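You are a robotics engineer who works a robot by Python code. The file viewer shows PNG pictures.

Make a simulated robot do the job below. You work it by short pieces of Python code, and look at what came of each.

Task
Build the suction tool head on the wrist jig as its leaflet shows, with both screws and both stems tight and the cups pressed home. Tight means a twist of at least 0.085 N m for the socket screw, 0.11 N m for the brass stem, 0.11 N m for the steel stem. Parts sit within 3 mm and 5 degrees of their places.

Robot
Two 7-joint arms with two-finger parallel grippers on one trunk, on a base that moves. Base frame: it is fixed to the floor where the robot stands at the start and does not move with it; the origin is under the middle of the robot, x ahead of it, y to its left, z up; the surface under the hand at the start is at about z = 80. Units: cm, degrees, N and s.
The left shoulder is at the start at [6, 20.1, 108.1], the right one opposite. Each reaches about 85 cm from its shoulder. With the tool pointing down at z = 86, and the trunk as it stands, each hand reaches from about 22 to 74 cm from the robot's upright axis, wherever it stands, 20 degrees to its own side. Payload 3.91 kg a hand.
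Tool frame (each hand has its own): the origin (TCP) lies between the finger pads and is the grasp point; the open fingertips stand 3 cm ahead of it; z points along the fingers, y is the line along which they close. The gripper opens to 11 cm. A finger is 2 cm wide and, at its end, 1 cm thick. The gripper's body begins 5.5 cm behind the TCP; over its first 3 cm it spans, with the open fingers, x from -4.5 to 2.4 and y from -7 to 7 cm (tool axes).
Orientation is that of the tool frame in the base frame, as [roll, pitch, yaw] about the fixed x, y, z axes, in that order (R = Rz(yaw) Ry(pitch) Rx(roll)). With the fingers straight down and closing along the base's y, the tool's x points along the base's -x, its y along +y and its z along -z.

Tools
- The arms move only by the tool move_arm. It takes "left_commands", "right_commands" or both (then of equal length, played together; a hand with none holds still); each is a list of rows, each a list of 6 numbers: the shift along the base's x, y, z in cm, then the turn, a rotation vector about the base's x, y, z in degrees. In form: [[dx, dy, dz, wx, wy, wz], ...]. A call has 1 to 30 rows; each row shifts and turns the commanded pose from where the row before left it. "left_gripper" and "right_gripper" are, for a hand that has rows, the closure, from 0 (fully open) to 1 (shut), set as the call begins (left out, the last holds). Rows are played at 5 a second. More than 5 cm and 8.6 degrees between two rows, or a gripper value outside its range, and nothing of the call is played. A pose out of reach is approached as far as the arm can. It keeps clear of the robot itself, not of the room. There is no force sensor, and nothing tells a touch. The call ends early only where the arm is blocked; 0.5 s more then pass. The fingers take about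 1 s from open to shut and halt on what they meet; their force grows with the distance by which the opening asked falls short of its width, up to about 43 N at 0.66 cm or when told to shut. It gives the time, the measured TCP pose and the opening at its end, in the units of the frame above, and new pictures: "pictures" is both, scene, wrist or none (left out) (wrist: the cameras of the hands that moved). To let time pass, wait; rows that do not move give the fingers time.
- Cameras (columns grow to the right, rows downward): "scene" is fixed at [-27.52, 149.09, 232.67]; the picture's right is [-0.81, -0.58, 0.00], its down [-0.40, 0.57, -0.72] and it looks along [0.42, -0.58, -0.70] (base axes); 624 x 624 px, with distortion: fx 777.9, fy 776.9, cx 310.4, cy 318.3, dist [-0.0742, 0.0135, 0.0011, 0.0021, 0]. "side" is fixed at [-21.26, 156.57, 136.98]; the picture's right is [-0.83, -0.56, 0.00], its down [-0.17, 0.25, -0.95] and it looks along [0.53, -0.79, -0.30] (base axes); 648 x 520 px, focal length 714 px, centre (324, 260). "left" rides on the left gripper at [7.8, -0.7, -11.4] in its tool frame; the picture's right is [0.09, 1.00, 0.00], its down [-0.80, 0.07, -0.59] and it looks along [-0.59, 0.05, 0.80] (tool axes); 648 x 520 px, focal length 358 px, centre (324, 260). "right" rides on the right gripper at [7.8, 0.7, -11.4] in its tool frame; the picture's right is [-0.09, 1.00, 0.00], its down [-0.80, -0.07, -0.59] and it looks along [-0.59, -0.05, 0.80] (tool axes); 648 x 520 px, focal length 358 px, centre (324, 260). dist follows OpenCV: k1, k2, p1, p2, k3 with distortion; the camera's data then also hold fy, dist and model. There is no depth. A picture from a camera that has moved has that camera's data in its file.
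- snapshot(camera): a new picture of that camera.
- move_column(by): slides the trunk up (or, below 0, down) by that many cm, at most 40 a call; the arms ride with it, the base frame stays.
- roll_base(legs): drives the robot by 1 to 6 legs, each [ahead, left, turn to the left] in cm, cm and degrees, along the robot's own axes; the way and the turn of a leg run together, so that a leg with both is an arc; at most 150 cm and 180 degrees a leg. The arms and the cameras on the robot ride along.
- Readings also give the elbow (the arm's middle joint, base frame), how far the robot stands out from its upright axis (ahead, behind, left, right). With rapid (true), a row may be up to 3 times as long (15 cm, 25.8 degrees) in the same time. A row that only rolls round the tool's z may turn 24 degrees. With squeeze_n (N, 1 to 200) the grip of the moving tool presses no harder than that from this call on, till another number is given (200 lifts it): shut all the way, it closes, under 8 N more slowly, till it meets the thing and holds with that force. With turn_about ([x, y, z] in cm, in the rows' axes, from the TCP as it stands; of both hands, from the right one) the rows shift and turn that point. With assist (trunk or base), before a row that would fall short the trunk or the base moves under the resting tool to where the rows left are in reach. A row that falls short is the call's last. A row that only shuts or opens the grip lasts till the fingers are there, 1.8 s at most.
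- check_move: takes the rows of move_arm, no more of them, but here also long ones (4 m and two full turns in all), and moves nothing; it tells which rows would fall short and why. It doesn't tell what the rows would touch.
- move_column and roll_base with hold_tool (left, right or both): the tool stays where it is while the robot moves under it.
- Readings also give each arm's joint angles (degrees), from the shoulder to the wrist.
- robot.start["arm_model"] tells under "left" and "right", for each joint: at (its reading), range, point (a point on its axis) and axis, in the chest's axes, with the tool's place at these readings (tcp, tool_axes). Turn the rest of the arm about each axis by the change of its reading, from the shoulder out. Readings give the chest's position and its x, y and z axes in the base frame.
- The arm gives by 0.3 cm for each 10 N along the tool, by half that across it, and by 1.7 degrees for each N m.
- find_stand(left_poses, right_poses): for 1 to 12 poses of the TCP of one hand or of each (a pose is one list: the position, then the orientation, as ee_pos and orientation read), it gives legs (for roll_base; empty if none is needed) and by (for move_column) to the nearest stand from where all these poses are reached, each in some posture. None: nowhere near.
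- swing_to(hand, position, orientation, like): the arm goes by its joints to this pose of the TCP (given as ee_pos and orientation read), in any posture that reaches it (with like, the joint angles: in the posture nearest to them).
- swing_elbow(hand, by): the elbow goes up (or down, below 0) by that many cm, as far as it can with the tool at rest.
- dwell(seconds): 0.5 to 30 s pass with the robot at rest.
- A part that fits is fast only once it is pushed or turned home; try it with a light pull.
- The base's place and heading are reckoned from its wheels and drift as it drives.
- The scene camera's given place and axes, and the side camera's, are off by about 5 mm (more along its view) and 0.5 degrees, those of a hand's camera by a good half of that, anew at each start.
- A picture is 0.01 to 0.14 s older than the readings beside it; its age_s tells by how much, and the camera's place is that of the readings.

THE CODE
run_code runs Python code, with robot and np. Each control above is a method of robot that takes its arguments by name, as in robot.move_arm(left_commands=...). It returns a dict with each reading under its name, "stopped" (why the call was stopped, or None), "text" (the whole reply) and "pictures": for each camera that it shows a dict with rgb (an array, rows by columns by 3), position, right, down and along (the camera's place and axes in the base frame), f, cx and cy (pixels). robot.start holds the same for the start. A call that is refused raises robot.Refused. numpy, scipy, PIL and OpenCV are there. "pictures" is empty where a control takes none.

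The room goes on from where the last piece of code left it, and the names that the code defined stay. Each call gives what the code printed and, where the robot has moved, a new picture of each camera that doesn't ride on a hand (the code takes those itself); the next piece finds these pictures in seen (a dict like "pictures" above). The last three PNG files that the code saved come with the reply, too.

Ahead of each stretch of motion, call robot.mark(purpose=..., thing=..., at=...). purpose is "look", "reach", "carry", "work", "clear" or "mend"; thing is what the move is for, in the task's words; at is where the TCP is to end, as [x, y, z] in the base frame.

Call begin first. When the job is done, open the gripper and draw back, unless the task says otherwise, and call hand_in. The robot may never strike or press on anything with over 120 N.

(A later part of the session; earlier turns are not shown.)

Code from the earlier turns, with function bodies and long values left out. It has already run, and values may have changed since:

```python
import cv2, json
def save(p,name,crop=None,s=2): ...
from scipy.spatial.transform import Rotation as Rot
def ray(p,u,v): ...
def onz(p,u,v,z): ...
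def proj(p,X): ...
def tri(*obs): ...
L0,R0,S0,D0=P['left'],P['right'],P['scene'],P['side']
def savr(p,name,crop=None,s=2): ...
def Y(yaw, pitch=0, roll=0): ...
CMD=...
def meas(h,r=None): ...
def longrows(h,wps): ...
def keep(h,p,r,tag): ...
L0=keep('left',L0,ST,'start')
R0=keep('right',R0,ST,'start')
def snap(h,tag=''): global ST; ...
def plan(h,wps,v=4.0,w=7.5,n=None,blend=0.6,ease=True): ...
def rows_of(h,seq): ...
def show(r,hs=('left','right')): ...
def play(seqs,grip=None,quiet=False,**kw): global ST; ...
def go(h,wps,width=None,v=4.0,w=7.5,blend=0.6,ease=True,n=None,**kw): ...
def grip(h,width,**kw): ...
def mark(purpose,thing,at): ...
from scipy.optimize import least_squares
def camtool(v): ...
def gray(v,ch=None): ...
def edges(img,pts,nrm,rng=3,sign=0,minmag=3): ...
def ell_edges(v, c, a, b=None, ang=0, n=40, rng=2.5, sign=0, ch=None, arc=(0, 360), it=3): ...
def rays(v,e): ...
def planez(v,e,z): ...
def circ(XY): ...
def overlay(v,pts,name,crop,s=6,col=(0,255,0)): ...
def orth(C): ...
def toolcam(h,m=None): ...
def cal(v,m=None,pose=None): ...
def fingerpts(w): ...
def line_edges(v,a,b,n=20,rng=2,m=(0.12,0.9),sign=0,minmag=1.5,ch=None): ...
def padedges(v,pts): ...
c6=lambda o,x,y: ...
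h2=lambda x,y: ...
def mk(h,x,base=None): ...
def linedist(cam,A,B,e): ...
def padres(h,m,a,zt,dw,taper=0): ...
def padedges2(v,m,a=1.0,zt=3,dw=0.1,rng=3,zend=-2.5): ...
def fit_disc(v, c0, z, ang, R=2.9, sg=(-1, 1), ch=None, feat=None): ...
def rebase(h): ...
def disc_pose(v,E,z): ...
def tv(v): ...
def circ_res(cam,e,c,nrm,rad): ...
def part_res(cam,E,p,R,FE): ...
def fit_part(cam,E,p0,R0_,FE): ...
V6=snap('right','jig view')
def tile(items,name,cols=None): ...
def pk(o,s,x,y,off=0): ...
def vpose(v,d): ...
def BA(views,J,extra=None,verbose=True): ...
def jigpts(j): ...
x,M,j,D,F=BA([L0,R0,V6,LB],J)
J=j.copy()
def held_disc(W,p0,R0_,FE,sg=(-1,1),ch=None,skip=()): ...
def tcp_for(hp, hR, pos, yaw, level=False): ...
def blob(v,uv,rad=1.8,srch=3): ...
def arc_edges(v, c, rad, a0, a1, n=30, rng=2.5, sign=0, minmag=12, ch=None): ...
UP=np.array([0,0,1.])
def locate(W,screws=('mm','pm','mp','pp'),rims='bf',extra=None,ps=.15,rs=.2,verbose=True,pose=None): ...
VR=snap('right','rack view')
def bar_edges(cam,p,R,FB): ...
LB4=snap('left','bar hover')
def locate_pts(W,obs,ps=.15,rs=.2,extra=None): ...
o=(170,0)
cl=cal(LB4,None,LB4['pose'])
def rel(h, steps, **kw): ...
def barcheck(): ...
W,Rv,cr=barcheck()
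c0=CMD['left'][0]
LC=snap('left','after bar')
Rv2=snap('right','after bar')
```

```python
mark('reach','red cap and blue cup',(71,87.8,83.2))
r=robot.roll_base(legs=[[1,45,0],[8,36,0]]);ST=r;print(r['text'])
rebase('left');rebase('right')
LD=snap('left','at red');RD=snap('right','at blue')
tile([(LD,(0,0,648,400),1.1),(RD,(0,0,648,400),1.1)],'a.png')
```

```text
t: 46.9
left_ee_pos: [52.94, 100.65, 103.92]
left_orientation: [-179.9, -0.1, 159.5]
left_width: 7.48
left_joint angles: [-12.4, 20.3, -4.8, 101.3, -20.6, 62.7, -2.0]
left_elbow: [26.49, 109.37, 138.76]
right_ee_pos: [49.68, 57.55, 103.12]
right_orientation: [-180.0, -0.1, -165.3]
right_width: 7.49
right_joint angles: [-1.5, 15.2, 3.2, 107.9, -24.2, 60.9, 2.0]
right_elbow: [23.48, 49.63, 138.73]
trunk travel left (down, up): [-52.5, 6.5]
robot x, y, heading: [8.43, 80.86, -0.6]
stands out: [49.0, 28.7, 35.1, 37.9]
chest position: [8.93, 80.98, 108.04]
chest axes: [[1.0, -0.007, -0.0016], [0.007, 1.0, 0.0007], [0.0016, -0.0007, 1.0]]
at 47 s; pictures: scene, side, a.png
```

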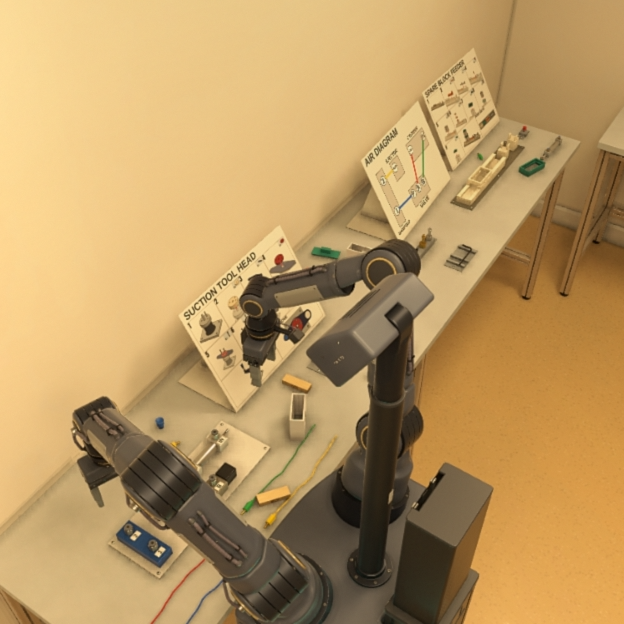

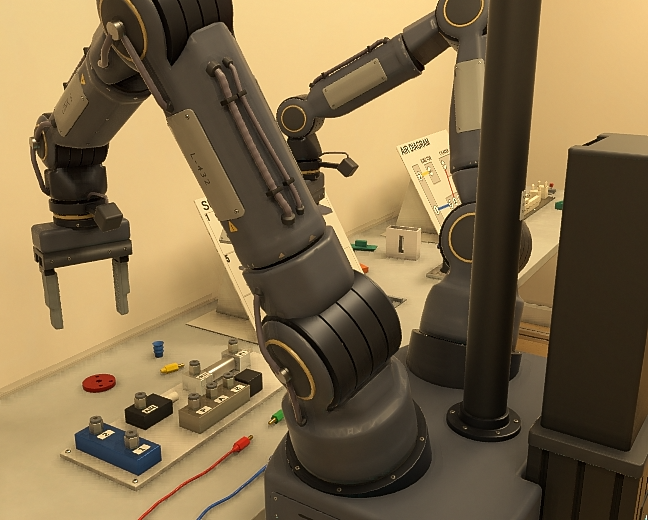

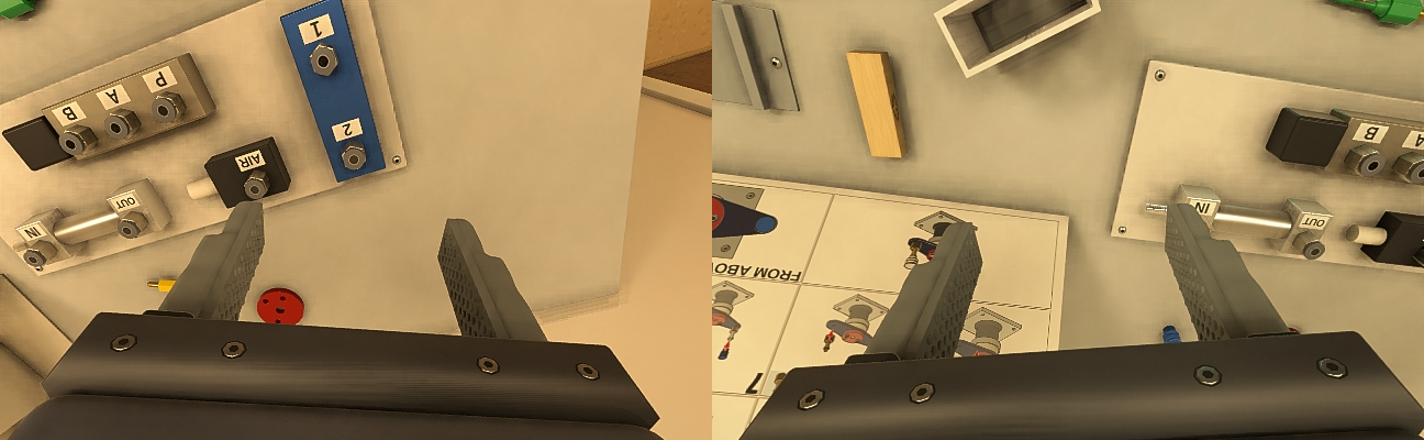

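```python
print('red',planez(cal(LD),[pk((0,0),1.1,280,309)],80.7),'blue',planez(cal(RD),[pk((0,0),1.1,1170-712,331)],80.6))
print('leaflet corner',planez(cal(RD),[pk((0,0),1.1,1068-712,216)],80.4))
w=[((56,71,100),Y(20)),((70.6,74.3,92),Y(20)),((70.6,74.3,83.6),Y(20))]
ck=robot.check_move(right_commands=longrows('right',w))['text'];print(ck)
print(robot.check_move(left_commands=longrows('left',[((70.8,88,92),Y(-60)),((70.8,88,83.1),Y(-60))]))['text'])
if ck.startswith('every'):
    mark('reach','blue cup',(70.8,74.3,83.8))
    r=go('right',w[:2],width=5)
    RC=snap('right','blue pre');save(RC,'a.png',(170,40,480,300),3.5)
```

```text
red [[70.81 86.68 80.7 ]] blue [[70.99 72.89 80.6 ]]
leaflet corner [[58.58 58.89 80.4 ]]
every row is in reach
every row is in reach
right t 49.4 pos [70.93 74.33 91.9 ] err [ 0.33  0.03 -0.1 ] rot err [-0.35  0.09  0.1 ] w 4.96 q [-12.4, 64.4, 5.3, 54.9, -26.4, 68.6, 5.9]
at 49 s; pictures: scene, side, a.png
```

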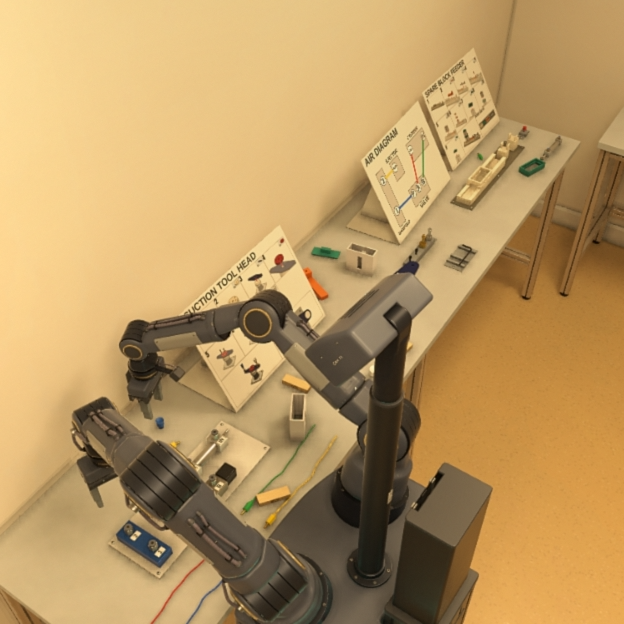

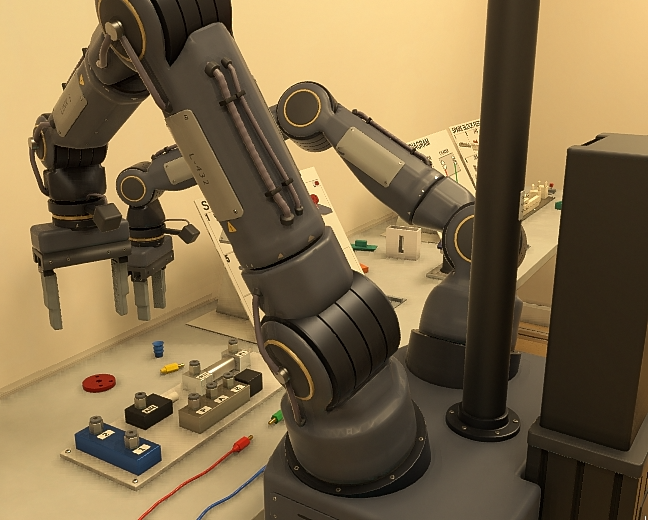

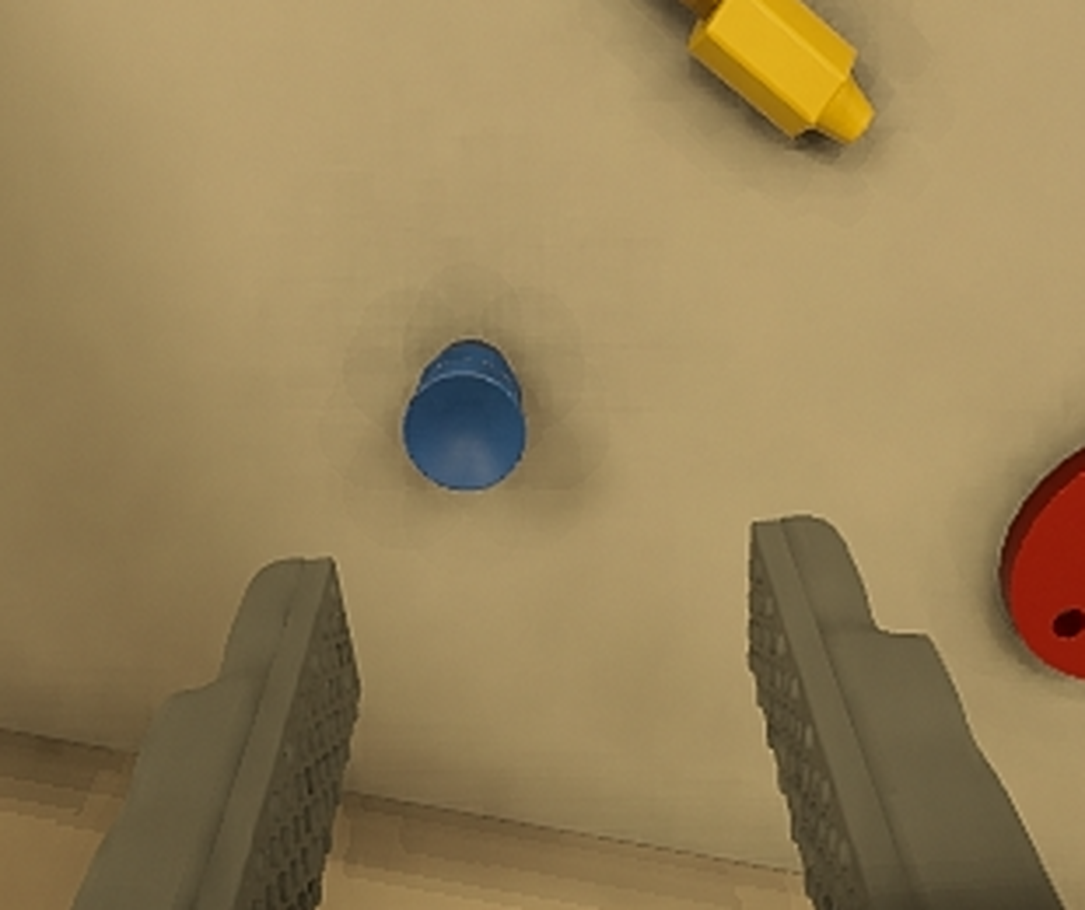

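```python
def bluech(v): return (-1,0,1.5)
rc=cal(RC);o=(170,40)
El=ell_edges(rc,pk(o,3.5,465,431),17.3,sign=-1,ch=(-1,0,1),arc=(-25,205),it=2)
top=tri((D0,*pk((70,330),9,795,121)),(S0,*pk((100,405),12,716,187)));print('top',top)
o_,d_=ray(D0,*pk((70,330),9,795,121));bt=onz(D0,*pk((70,330),9,800,235),80.0);print('bottom side',bt)
t_=np.linalg.lstsq(d_[:2,None],(bt-o_)[:2],rcond=None)[0];print('top above bottom',o_+d_*t_)
for z in(82.4,82.6,82.8):
    x_,sd=circ(planez(rc,El,z));print(z,x_.round(3).tolist(),sd)
nb=planez(rc,[pk(o,3.5,471,340)],80.05)[0];u=nb[:2]-rc['position'][:2];u/=np.linalg.norm(u);print('foot near edge',nb,'centre',nb[:2]+u*.7)
print('red in right',planez(rc,[pk(o,3.5,1069,622)],80.7))
```

```text
top (array([70.65, 74.4 , 83.47]), array([0.21, 0.21]))
bottom side [72.08 72.94 80.  ]
top above bottom [72.03 72.88 82.56]
82.4 [71.548, 73.028, 1.042] 0.006058230813132825
82.6 [71.468, 73.021, 1.032] 0.00599804403302943
82.8 [71.389, 73.014, 1.022] 0.005937870623181757
foot near edge [70.75 72.84 80.05] centre [71.45 72.89]
red in right [[72.95 85.75 80.7 ]]
at 49 s; pictures: none, as the robot has not moved
```

```python
rebase('right')
mark('reach','blue cup',(71.47,73.02,83.9))
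r=go('right',[((71.47,73.02,87.5),Y(20)),((71.47,73.02,83.9),Y(20))],v=3)
RC2=snap('right','blue open')
def lip(W,c,rad,ch,sign,arc=(-25,205)):
    cam=tv(W);th=np.linspace(0,2*np.pi,24,endpoint=False)
    uv=proj(cam,np.array(c)+rad*np.stack([np.cos(th),np.sin(th),0*th],1));(cx,cy),(A,B),an=cv2.fitEllipse(uv.astype(np.float32))
    e=ell_edges(cam,(cx,cy),A/2,B/2,an,rng=6,sign=sign,ch=ch,arc=arc,it=2)
    s=least_squares(lambda x:circ_res(cam,e,x,UP,rad),c,loss='soft_l1',f_scale=.3);return s.x,np.std(s.fun),len(e)
c,sd,n=lip(RC2,[0,0,1.3],1.03,(-1,0,1),-1);print(c,sd,n)
if n>25 and sd<.6 and abs(c[0])<.35 and abs(c[1])<.35:
    r=grip('right',0,squeeze_n=25)
RC3=snap('right','blue held');tile([(RC2,(260,160,390,290),5),(RC3,(260,160,390,290),5)],'a.png')
```

```text
right t 51.5 pos [71.06 73.08 83.83] err [-0.41  0.06 -0.07] rot err [ 0.26 -0.12  0.  ] w 4.96 q [-8.7, 71.2, 4.0, 55.5, -27.2, 59.8, 4.8]
[-0.11 -0.08  1.05] 0.10495196620458194 40
right t 53.6 pos [71.24 73.08 83.8 ] err [-0.23  0.06 -0.1 ] rot err [ 0.48 -0.14  0.1 ] w 1.81 q [-8.7, 71.2, 4.1, 55.4, -27.1, 59.7, 4.8]
at 54 s; pictures: scene, side, a.png
```

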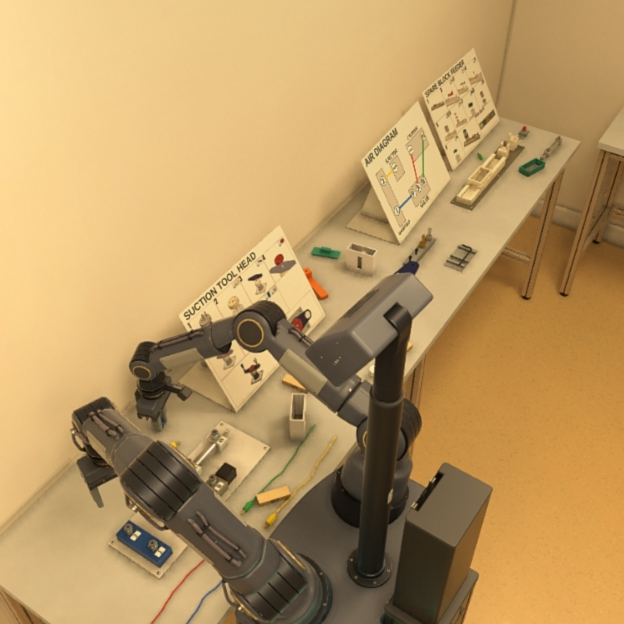

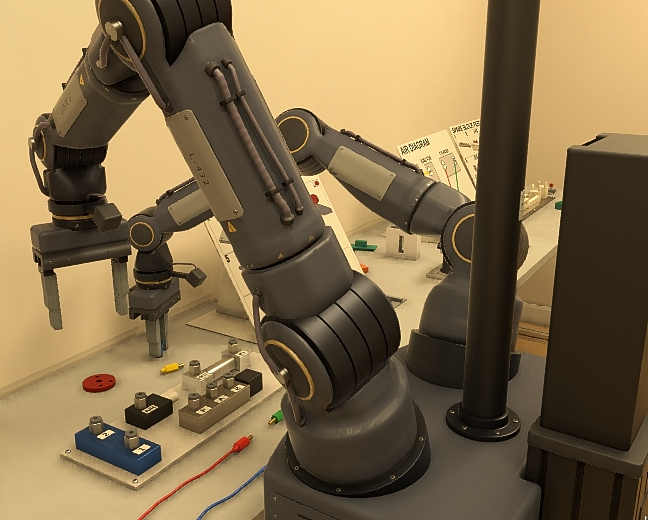

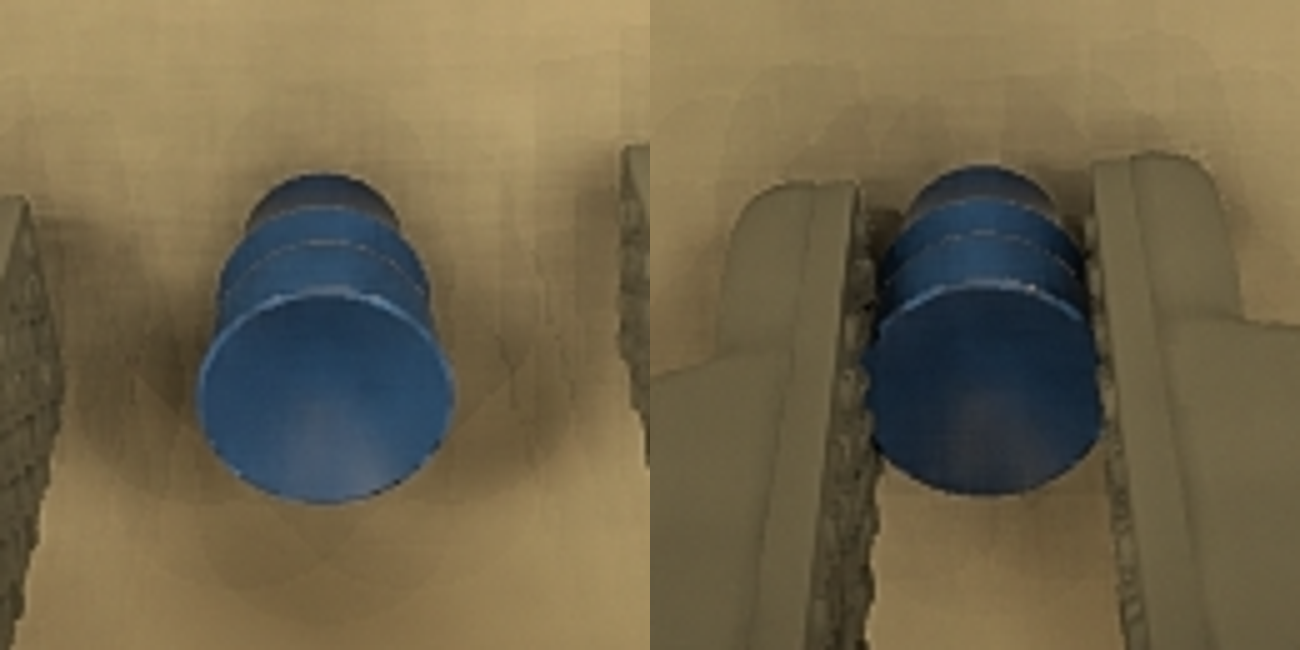

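```python
mark('carry','blue cup',(46.5,45,103))
r=go('right',[((70,73,92),Y(20)),((55,69,101),Y(24)),((46.5,45,103),Y(30))])
RC4=snap('right','blue carried')
mark('reach','red cap',(70.9,86.7,83.2))
r=go('left',[((64,92,97),Y(-45)),((70.9,86.7,88),Y(-60))],width=7.5)
LR=snap('left','red pre');tile([(LR,(190,60,460,290),3.5),(RC4,(270,160,380,290),4)],'a.png')
```

```text
right t 57.4 pos [ 46.15  44.99 103.11] err [-0.35 -0.01  0.11] rot err [ 0.19 -0.12  0.3 ] w 1.81 q [15.4, 7.9, -1.5, 107.7, -21.6, 60.0, -37.3]
left t 59.9 pos [71.07 86.8  88.14] err [0.17 0.1  0.14] rot err [ 0.06 -0.31  0.1 ] w 7.48 q [-11.6, 67.6, 4.0, 55.4, -26.1, 64.0, -33.2]
at 60 s; pictures: scene, side, a.png
```

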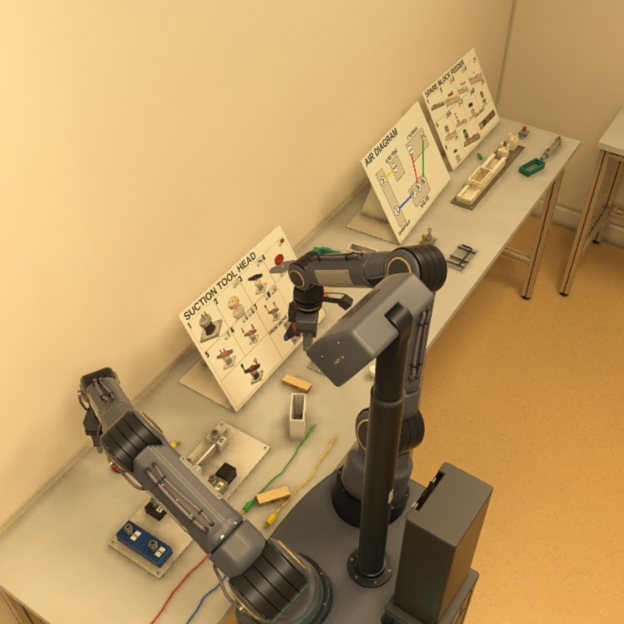

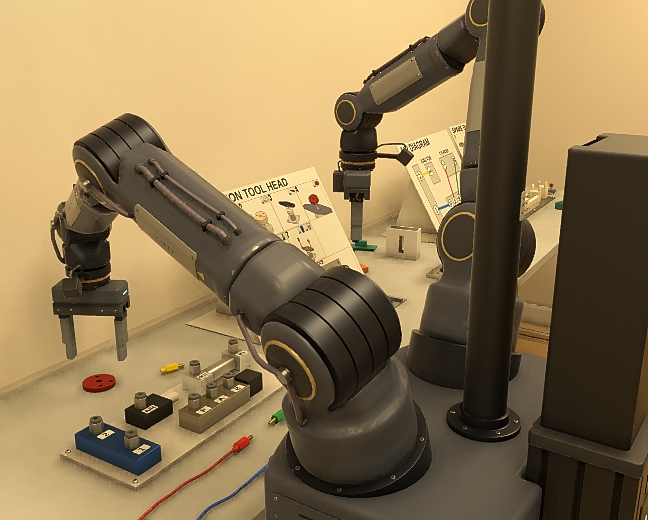

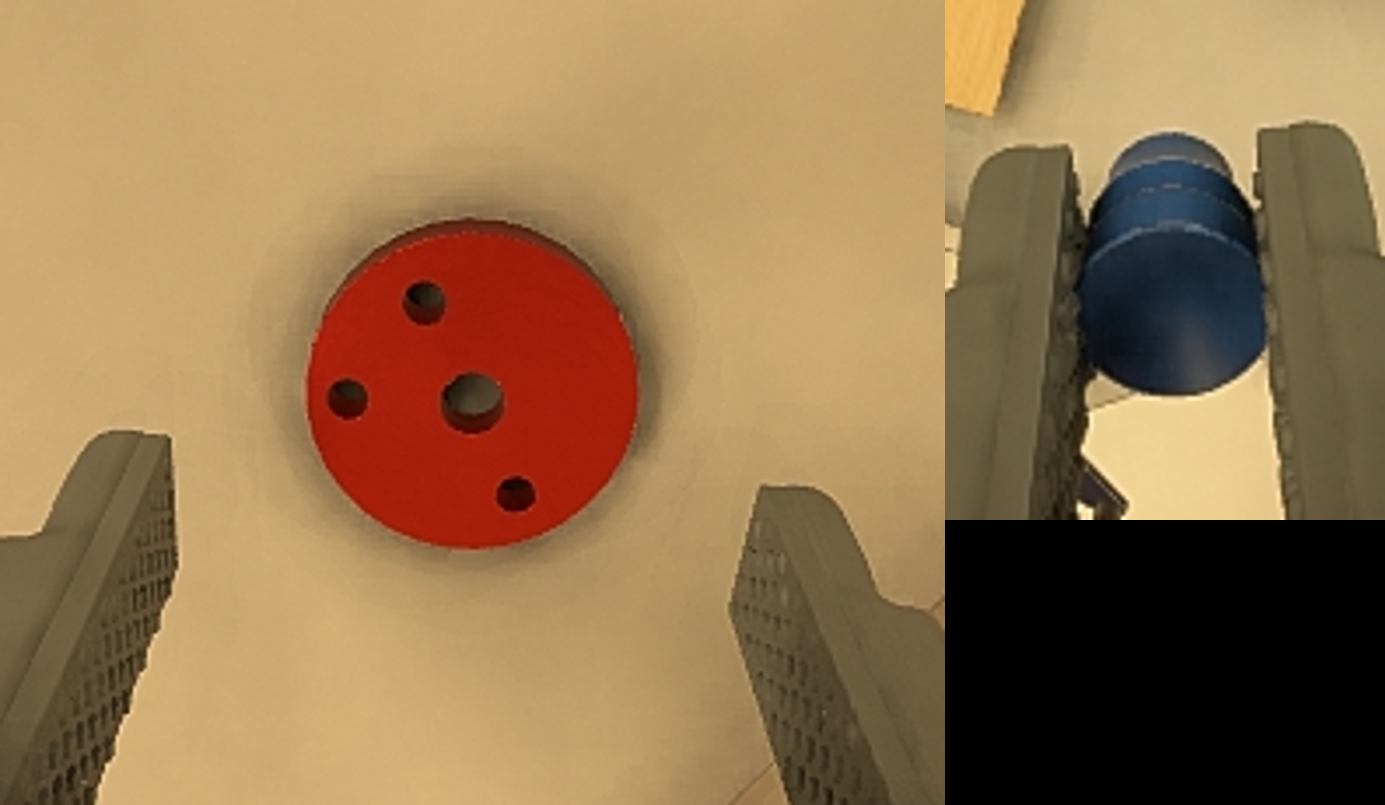

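```python
lr=cal(LR);o=(190,60);ER={}
for n,(u,v_,a) in dict(c=(472,402,8.8),near=(424,302,6),far=(516,494,5.3),pin=(347,398,5.6)).items():
    ER[n]=ell_edges(lr,pk(o,3.5,u,v_),a,sign=1,ch=(1,-1,0))
ER['rim']=ell_edges(lr,pk(o,3.5,473,390),47,45,sign=-1,ch=(1,-1,0),rng=2)
for n in ER:
    x_,sd=circ(planez(lr,ER[n],80.7));print(n,x_.round(3).tolist(),round(sd,3),len(ER[n]))
c=circ(planez(lr,ER['c'],80.7))[0]
FR=dict(rim=(0,0,2.7),c=(0,0,.537),near=(1.8,0,.35),far=(1.8,180,.35),pin=(2.025,63.5,.35))
s=least_squares(lambda x:part_res(lr,ER,x[:3],Rot.from_euler('z',x[3],degrees=True),dict(FR,rim=(0,0,x[4]),c=(0,0,x[5]),near=(1.8,0,x[6]),far=(1.8,180,x[6]),pin=(2.025,63.5,x[6]))),[c[0],c[1],80.7,152,2.7,.53,.35],loss='soft_l1',f_scale=.3)
print(s.x.round(3).tolist(),np.std(s.fun));xred=s.x
for zb in(.5,.6,.7,.8):
    q=planez(lr,[pk(o,3.5,474,218)],xred[2]-zb)[0];print(zb,np.linalg.norm(q[:2]-xred[:2]))
print(LR['tcp'])
```

```text
c [71.325, 86.765, 0.519] 0.004 40
near [69.773, 87.678, 0.331] 0.003 40
far [72.878, 85.844, 0.325] 0.006 40
pin [69.627, 85.668, 0.326] 0.003 40
rim [71.319, 86.772, 2.694] 0.006 40
[71.324, 86.766, 80.7, 149.424, 2.695, 0.519, 0.327] 0.10867821884486067
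0.5 2.783625424107894
0.6 2.756178854138187
0.7 2.7287328332907
0.8 2.7012873783032396
[71.07 86.8  88.14]
at 60 s; pictures: none, as the robot has not moved
```

```python
FR=dict(rim=(0,0,2.695),c=(0,0,.519),near=(1.8,0,.327),far=(1.8,180,.327),pin=(2.025,63.5,.327))
def red_fit(W,p,R,rim=True,rng=5,names=None):
    cam=tv(W)
    for it in range(2):
        E={}
        for n,(rr,a,rad) in FR.items():
            if (n=='rim' and not rim) or (names and n not in names): continue
            th=np.linspace(0,2*np.pi,24,endpoint=False)
            X=p+R.apply(np.stack([rr*np.cos(np.radians(a))+rad*np.cos(th),rr*np.sin(np.radians(a))+rad*np.sin(th),0*th],1))
            (cx,cy),(A,B),an=cv2.fitEllipse(proj(cam,X).astype(np.float32))
            E[n]=ell_edges(cam,(cx,cy),A/2,B/2,an,rng=rng if it==0 else 1.5,sign=-1 if n=='rim' else 1,ch=(1,-1,0),it=1)
        p,R,sd=fit_part(cam,E,p,R,FR)
    return p,R,sd
rebase('left')
mark('reach','red cap',(71.32,86.77,83.2))
r=go('left',[((71.36,86.77,85.5),Y(-60)),((71.38,86.77,83.2),Y(-60))],v=2.2,blend=.5)
LR2=snap('left','red open')
rp,rR,sd=red_fit(LR2,np.array([0,0,2.5]),Y(-60).inv()*Rot.from_euler('z',149.42,degrees=True));print(rp,rR.as_euler('xyz',degrees=True),sd)
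if sd<.5 and abs(rp[0])<.3 and abs(rp[1])<.3 and 2.3<rp[2]<2.62:
    r=grip('left',0)
LR3=snap('left','red held');rp,rR,sd=red_fit(LR3,rp,rR);print(rp,rR.as_euler('xyz',degrees=True),sd)
tile([(LR2,(210,130,440,290),3),(LR3,(210,130,440,290),3)],'a.png')
```

```text
left t 61.5 pos [71.25 86.75 83.15] err [-0.13 -0.02 -0.05] rot err [-0.32  0.16  0.2 ] w 7.48 q [-10.1, 73.2, 3.4, 53.4, -26.4, 60.3, -33.6]
[-0.02  0.02  2.37] [179.73  -0.09 -29.38] 0.16298019933967783
left t 62.8 pos [71.25 86.8  83.18] err [-0.13  0.03 -0.02] rot err [-0.06  0.31  0.2 ] w 5.3 q [-10.1, 73.2, 3.4, 53.2, -26.3, 60.6, -33.7]
[-0.01  0.01  2.4 ] [179.71  -0.25 -29.31] 0.18005077585623158
at 63 s; pictures: scene, side, a.png
```

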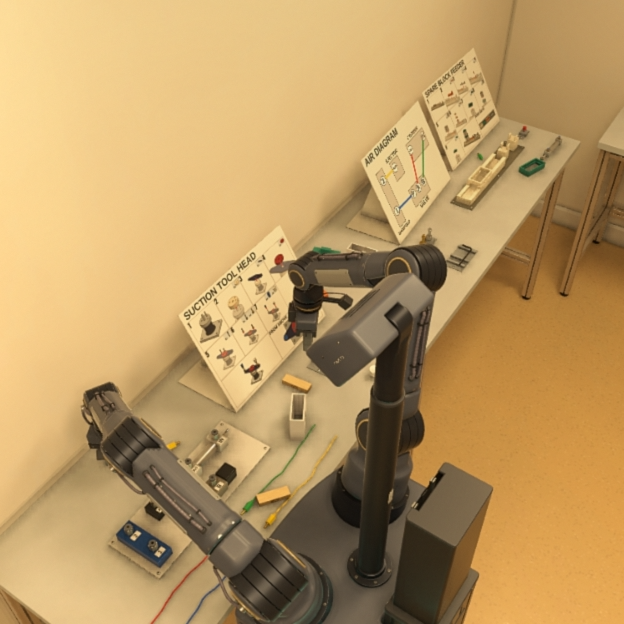

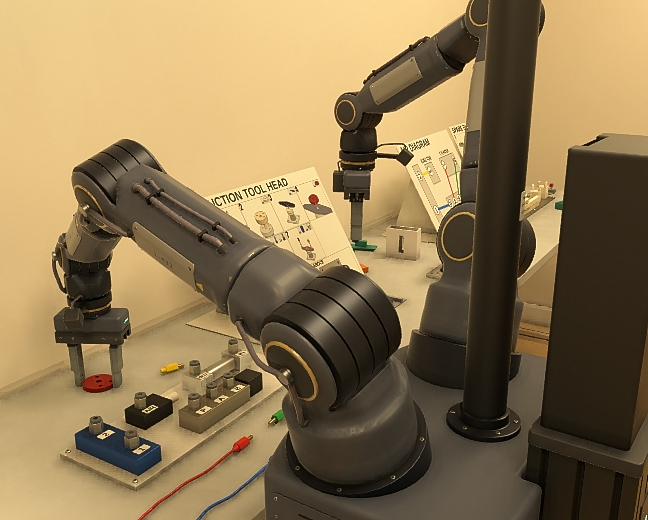

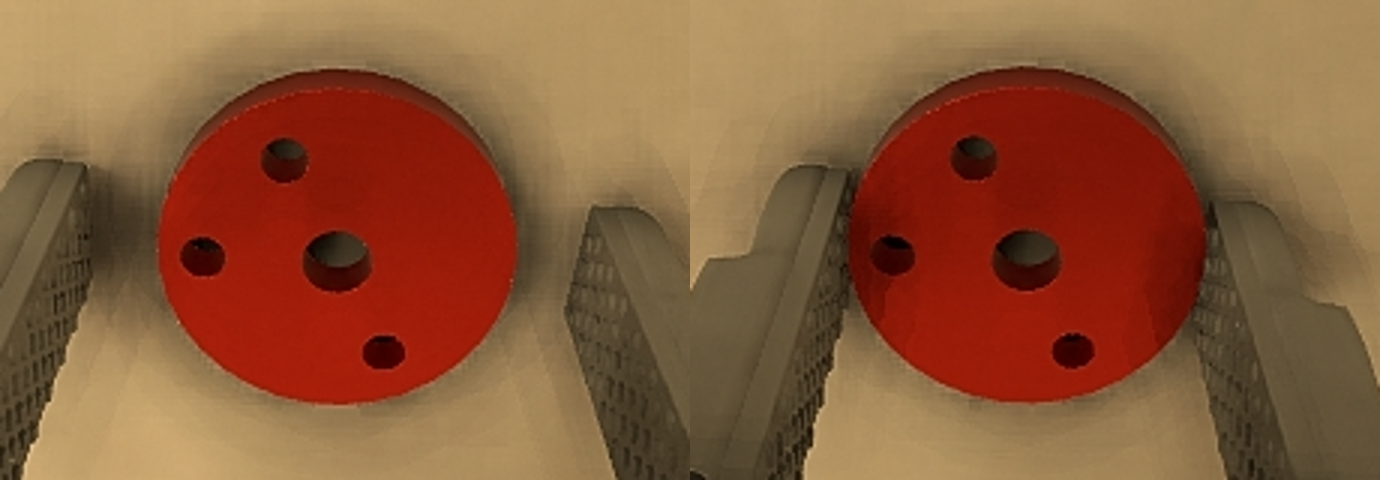

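```python
mark('carry','red cap',(46.5,0.3,92.3))
r=go('left',[((70,87,92),Y(-55)),((54.5,94,103),Y(62.8))])
r=robot.roll_base(legs=[[-7,-36,0],[0,-57,0.5]]);ST=r;print(r['text'])
rebase('left');rebase('right')
LJ=snap('left','back');RJ=snap('right','back')
save(LJ,'a.png',(60,0,600,320),2.4);save(RJ,'b.png',(150,0,648,400),2)
```

```text
left t 67.3 pos [ 54.36  94.   103.13] err [-0.14  0.    0.13] rot err [ 0.22 -0.23 -0.  ] w 5.3 q [-36.1, 29.2, -26.4, 97.7, -8.3, 60.1, 79.8]
t: 72.9
left_ee_pos: [47.2, -0.36, 103.03]
left_orientation: [-179.9, 0.3, -117.2]
left_width: 5.3
left_joint angles: [-36.2, 29.2, -26.4, 97.8, -8.3, 60.0, 79.7]
left_elbow: [20.9, 7.35, 139.21]
right_ee_pos: [38.89, -49.47, 103.01]
right_orientation: [179.8, 0.4, -149.7]
right_width: 1.81
right_joint angles: [15.4, 7.9, -1.5, 107.6, -21.6, 60.0, -37.4]
right_elbow: [11.68, -46.27, 139.06]
trunk travel left (down, up): [-52.4, 6.6]
robot x, y, heading: [1.38, -13.3, -0.3]
stands out: [51.6, 28.7, 29.7, 42.0]
chest position: [1.69, -13.51, 108.09]
chest axes: [[1.0, -0.0052, -0.0016], [0.0052, 1.0, 0.0008], [0.0016, -0.0008, 1.0]]
at 73 s; pictures: scene, side, a.png, b.png
```

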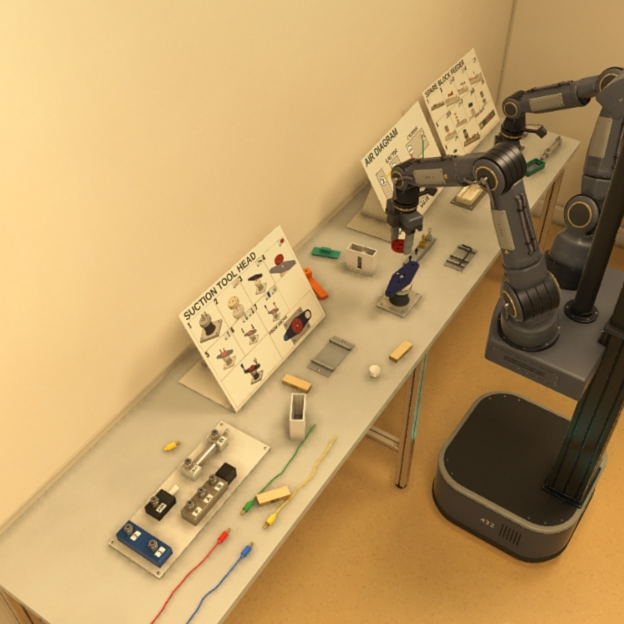

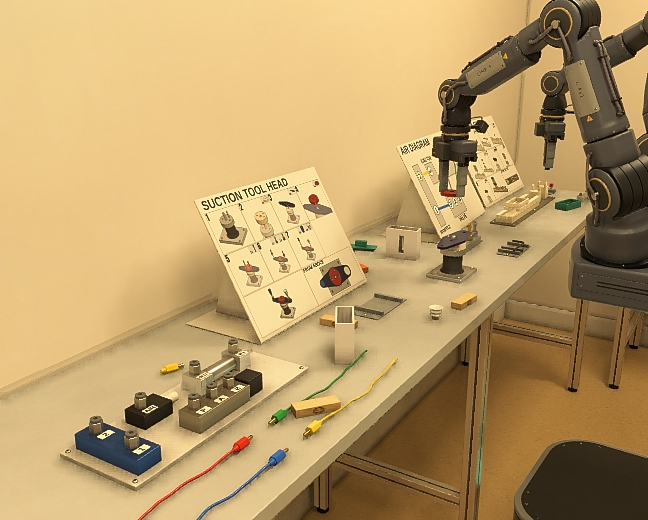

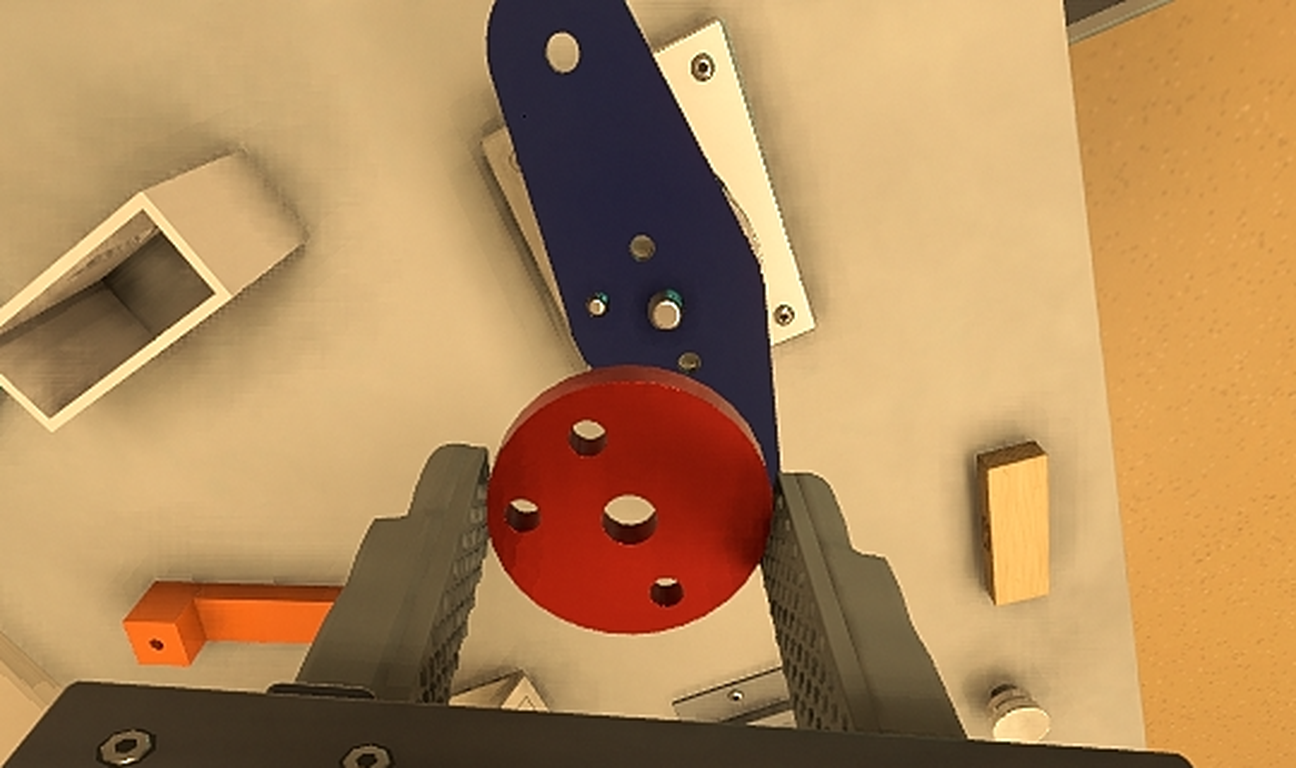

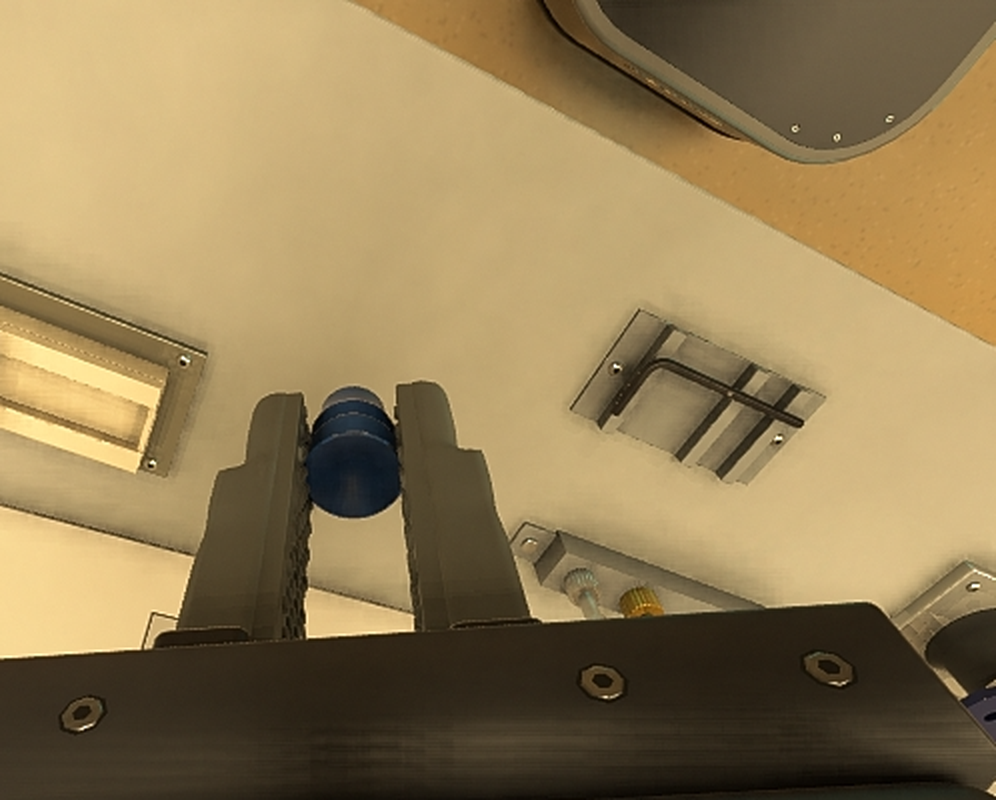

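```python
J0=J.copy()
# landmarks in the first frame
cr=cal(Rv2,None,locate(Rv2,('mm','pm','mp')))
r0=cal(R0,None,vpose(R0,D[1]));v6=cal(V6,None,vpose(V6,D[2]));l0=cal(L0,None,vpose(L0,D[0]))
lc=cal(LC,None,locate(LC,('mm','mp'),rims='b'))
vr=cal(VR,None,Rv2['pose'])
o=(100,0)
LM={}
for n,a,b in [('keyA',pk((180,55),5.5,155,339),pk(o,2.8,311,239)),('keyB',pk((180,55),5.5,688,270),pk(o,2.8,651,288))]:
    LM[n]=planez(vr,[b],80.4)[0];print(n,LM[n],planez(r0,[a],80.4))
LM['rackB']=planez(r0,[pk((180,55),5.5,402,846)],80.57)[0];LM['rackA']=F['rack']
LM['wood3']=F['wood3'];LM['wood2']=F['wood2']
oj=(60,0)
obsL=dict(mm=blob(LJ,pk(oj,2.4,703,67)),mp=blob(LJ,pk(oj,2.4,784,315)),boss=pk(oj,2.4,667,314),pin=pk(oj,2.4,597,307),wood3=pk(oj,2.4,996,604),wood2=pk(oj,2.4,986,468))
obsR=dict(keyA=pk((150,0),2,616,369),keyB=pk((150,0),2,778,440),rackB=pk((150,0),2,530,542),mm=pk((150,0),2,973,587))
allp=dict(LM,**jigpts(J0))
def T(x,X): return Rot.from_euler('z',x[2],degrees=True).apply(np.array(X)-[46.5,0,0])+[46.5+x[0],x[1],0]
def f(x):
    o=[]
    for W,ob,d in((LJ,obsL,x[3:9]),(RJ,obsR,x[9:15])):
        c=cal(W,None,vpose(W,d))
        o+=[(proj(c,T(x,allp[k]))-uv)/(.3 if k in('mm','mp','boss','pin') and W is LJ else 1) for k,uv in ob.items()]+[d/np.array([.08]*3+[.15]*3)]
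    return np.concatenate(o)
s=least_squares(f,np.zeros(15));print(s.x,s.fun.round(1));TX=s.x[:3]
J=J0.copy();J[:2]=T(TX,[J0[0],J0[1],0])[:2];J[2]+=TX[2];print(J)
LJ['pose']=vpose(LJ,s.x[3:9]);lj=cal(LJ,None,LJ['pose'])
rp,rR,sd=red_fit(LJ,rp,rR,rim=False);print(rp,rR.as_euler('xyz',degrees=True),sd)
Ew=ell_edges(lj,pk(oj,2.4,562,52),7.7,sign=-1,ch=(1,1,0));print('wide hole',circ(planez(lj,Ew,89.15)))
for n,q in(('near',(642,247)),('far',(689,361))):print(n,planez(lj,[pk(oj,2.4,*q)],89.15),jigpts(J)[n])
```

```text
locate d [-0.043, 0.066, 0.081, -0.23, 0.092, 0.115] screw res [-0.5 -0.7 -0.3 -0.4 -0.3 -0.5] n 30 22 rms 0.68
locate d [0.0, -0.081, -0.044, 0.074, -0.097, -0.163] screw res [ 0.2 -0.3  0.3 -0.6] n 27 0 rms 0.58
keyA [ 41.23 -33.16  80.4 ] [[ 41.15 -33.18  80.4 ]]
keyB [ 40.79 -22.6   80.4 ] [[ 40.87 -22.62  80.4 ]]
[-0.51 -0.74 -0.69 -0.02 -0.   -0.01  0.    0.11 -0.04  0.02  0.    0.01 -0.01 -0.05 -0.04] [ 0.1  0.5  0.8 -1.1 -0.   1.1 -0.4 -1.   0.2  0.5 -1.   0.6 -0.3 -0.  -0.1  0.   0.7 -0.2  0.1 -0.2 -0.2 -0.3  0.1  0.9 -0.3  0.1  0.3  0.   0.1
 -0.  -0.4 -0.2]
[46.   -0.47  1.51  4.4  81.14 86.94 89.81 89.34  3.39]
[-0.    0.02  2.41] [179.81  -0.84 -29.29] 0.16199735870117798
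wide hole (array([46.17, -7.25,  0.41]), np.float64(0.006554850118237397))
near [[46.04 -2.29 89.15]] [46.05 -2.27 86.94]
far [[45.92  1.26 89.15]] [45.95  1.33 86.94]
at 73 s; pictures: none, as the robot has not moved
```

```python
WIDE=np.array([46.17,-7.25,89.15])
CMD['left']=LJ['pose']
tp,tR=tcp_for(rp,rR,[J[0],J[1],91.05],270+J[2])
mark('carry','red cap',(tp[0],tp[1],92.25))
r=go('left',[(tp+[0,0,3],tR),(tp,tR)],v=3)
LK=snap('left','red hover');save(LK,'a.png',(190,0,480,290),3.8)
```

```text
left t 74.4 pos [45.99 -0.29 93.42] err [-0.03  0.19 -0.04] rot err [-0.   -0.22 -0.02] w 5.3 q [-31.3, 37.7, -25.1, 106.1, -6.8, 42.5, 78.2]
at 74 s; pictures: scene, side, a.png
```

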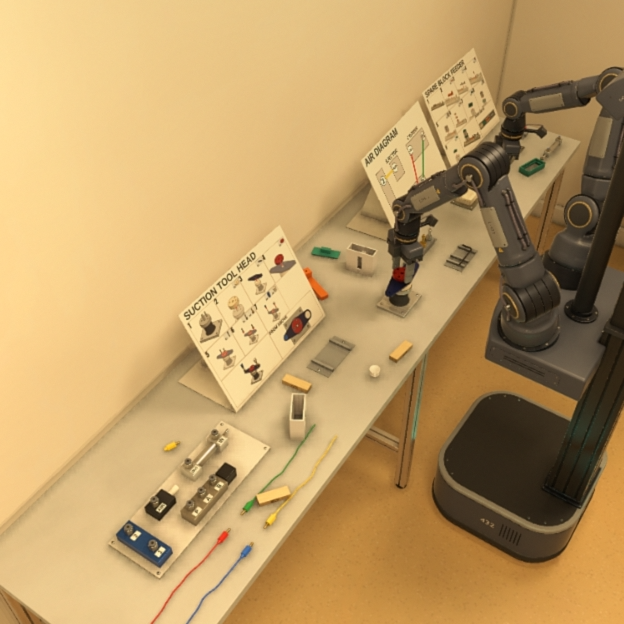

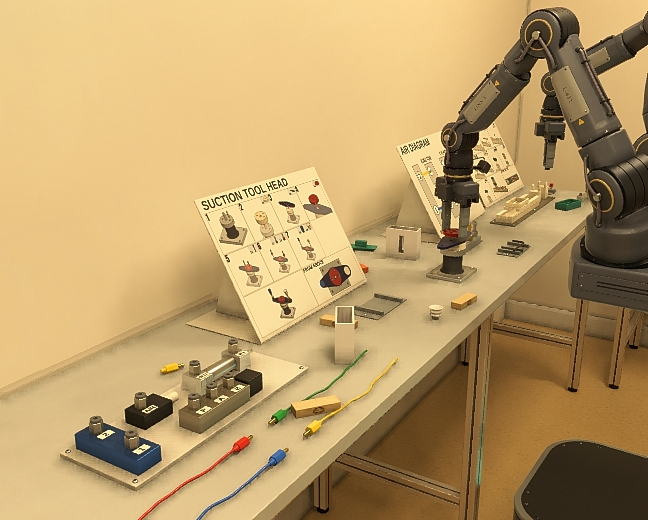

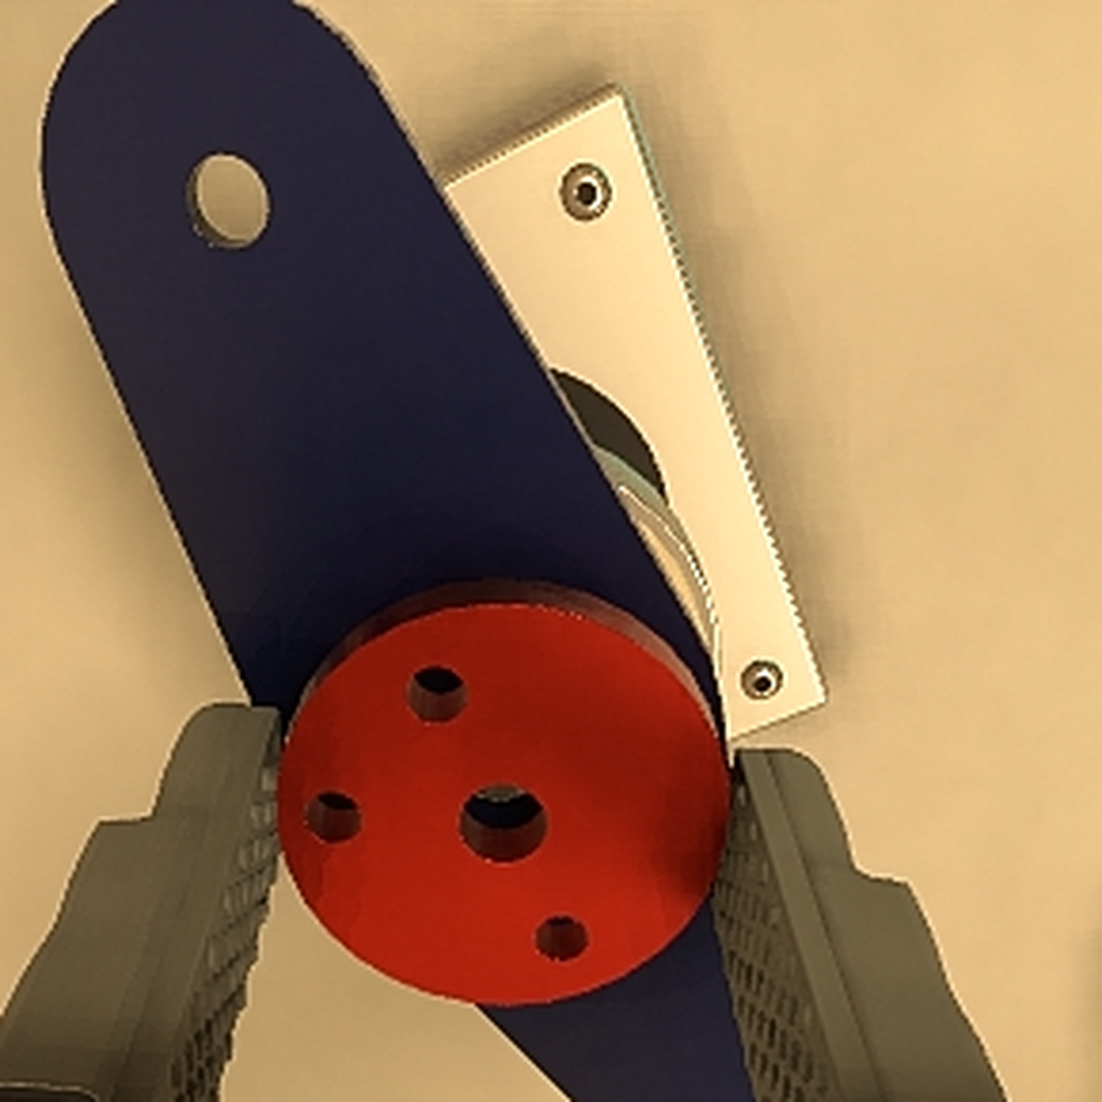

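```python
o=(190,0)
ew=ell_edges(LK,pk(o,3.8,228,200),11.3,12.8,-20,sign=-1,ch=(1,1,0),arc=(-110,10),it=1,rng=2)
wide_c=pk(o,3.8,228,200)
def loc_red(W,verbose=True):
    return locate(W,('mm','mp'),rims='',extra=lambda c:(proj(c,WIDE)-wide_c)/.4,verbose=verbose)
p,R=loc_red(LK);rp,rR,sd=red_fit(LK,rp,rR,rim=False,rng=2)
print('cap top',p+R.apply(rp),(R*rR).as_euler('xyz',degrees=True),'jig',J[:3],rp)
c=cal(LK,None,(p,R));print((proj(c,WIDE)+.5-o)*3.8)
th=np.linspace(0,6.28,24);overlay(LK,[proj(c,jigpts(J)['boss']+.38*np.stack([np.cos(th),np.sin(th),0*th],1)),proj(c,WIDE+.41*np.stack([np.cos(th),np.sin(th),0*th],1))],'a.png',(230,30,350,240),5)
```

```text
locate d [-0.014, -0.106, -0.084, 0.128, -0.047, 0.186] screw res [-0.1  0.2  0.2 -0.1] n 0 0 rms 0.54
cap top [45.98 -0.37 90.93] [ -0.36   0.45 -88.24] jig [46.   -0.47  1.51] [-0.01  0.02  2.41]
[227.92 199.35]
at 74 s; pictures: a.png
```

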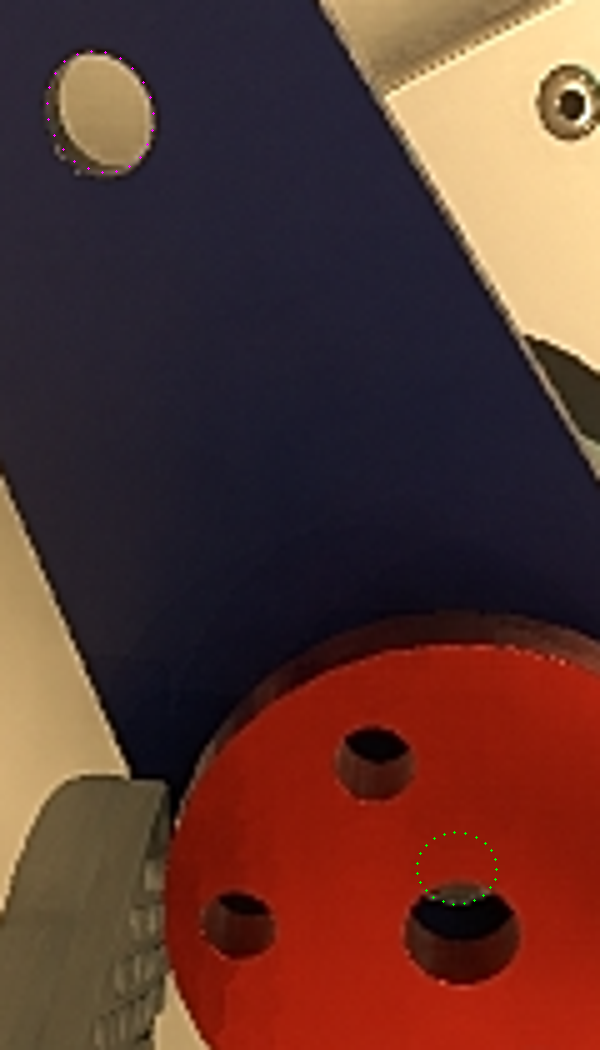

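```python
mark('work','red cap',(46.0,-0.47,92.25))
r=rel('left',[(.02,-.10,-.25,0,0,-.25),(.02,-.10,-1.15,0,0,-.25)],v=.45,blend=.4)
LK2=snap('left','red down')
c=cal(LK2);wide_c=proj(cal(LK2,None,(p+[.02,-.1,-1.12],R)),WIDE)
e=ell_edges(LK2,wide_c,12,13.5,-20,sign=-1,ch=(1,1,0));
p2,R2=locate(LK2,('mm','mp'),rims='',pose=(p+[.02,-.1,-1.12],R));rp2,rR2,sd=red_fit(LK2,rp,rR,rim=False,rng=2,names=('near','far','c'))
print('cap top',p2+R2.apply(rp),rp2)
save(LK2,'a.png',(220,130,430,290),5)
```

```text
left t 75.7 pos [45.87 -0.39 92.33] err [-0.17  0.19  0.02] rot err [ 0.08 -0.27  0.33] w 5.3 q [-30.9, 39.2, -24.9, 106.4, -6.6, 40.8, 78.3]
locate d [0.113, -0.081, -0.059, -0.036, -0.042, 0.155] screw res [-0.1  0.   0.1 -0.1] n 0 0 rms 0.44
cap top [45.99 -0.45 89.86] [0.06 0.01 2.28]
at 76 s; pictures: scene, side, a.png
```

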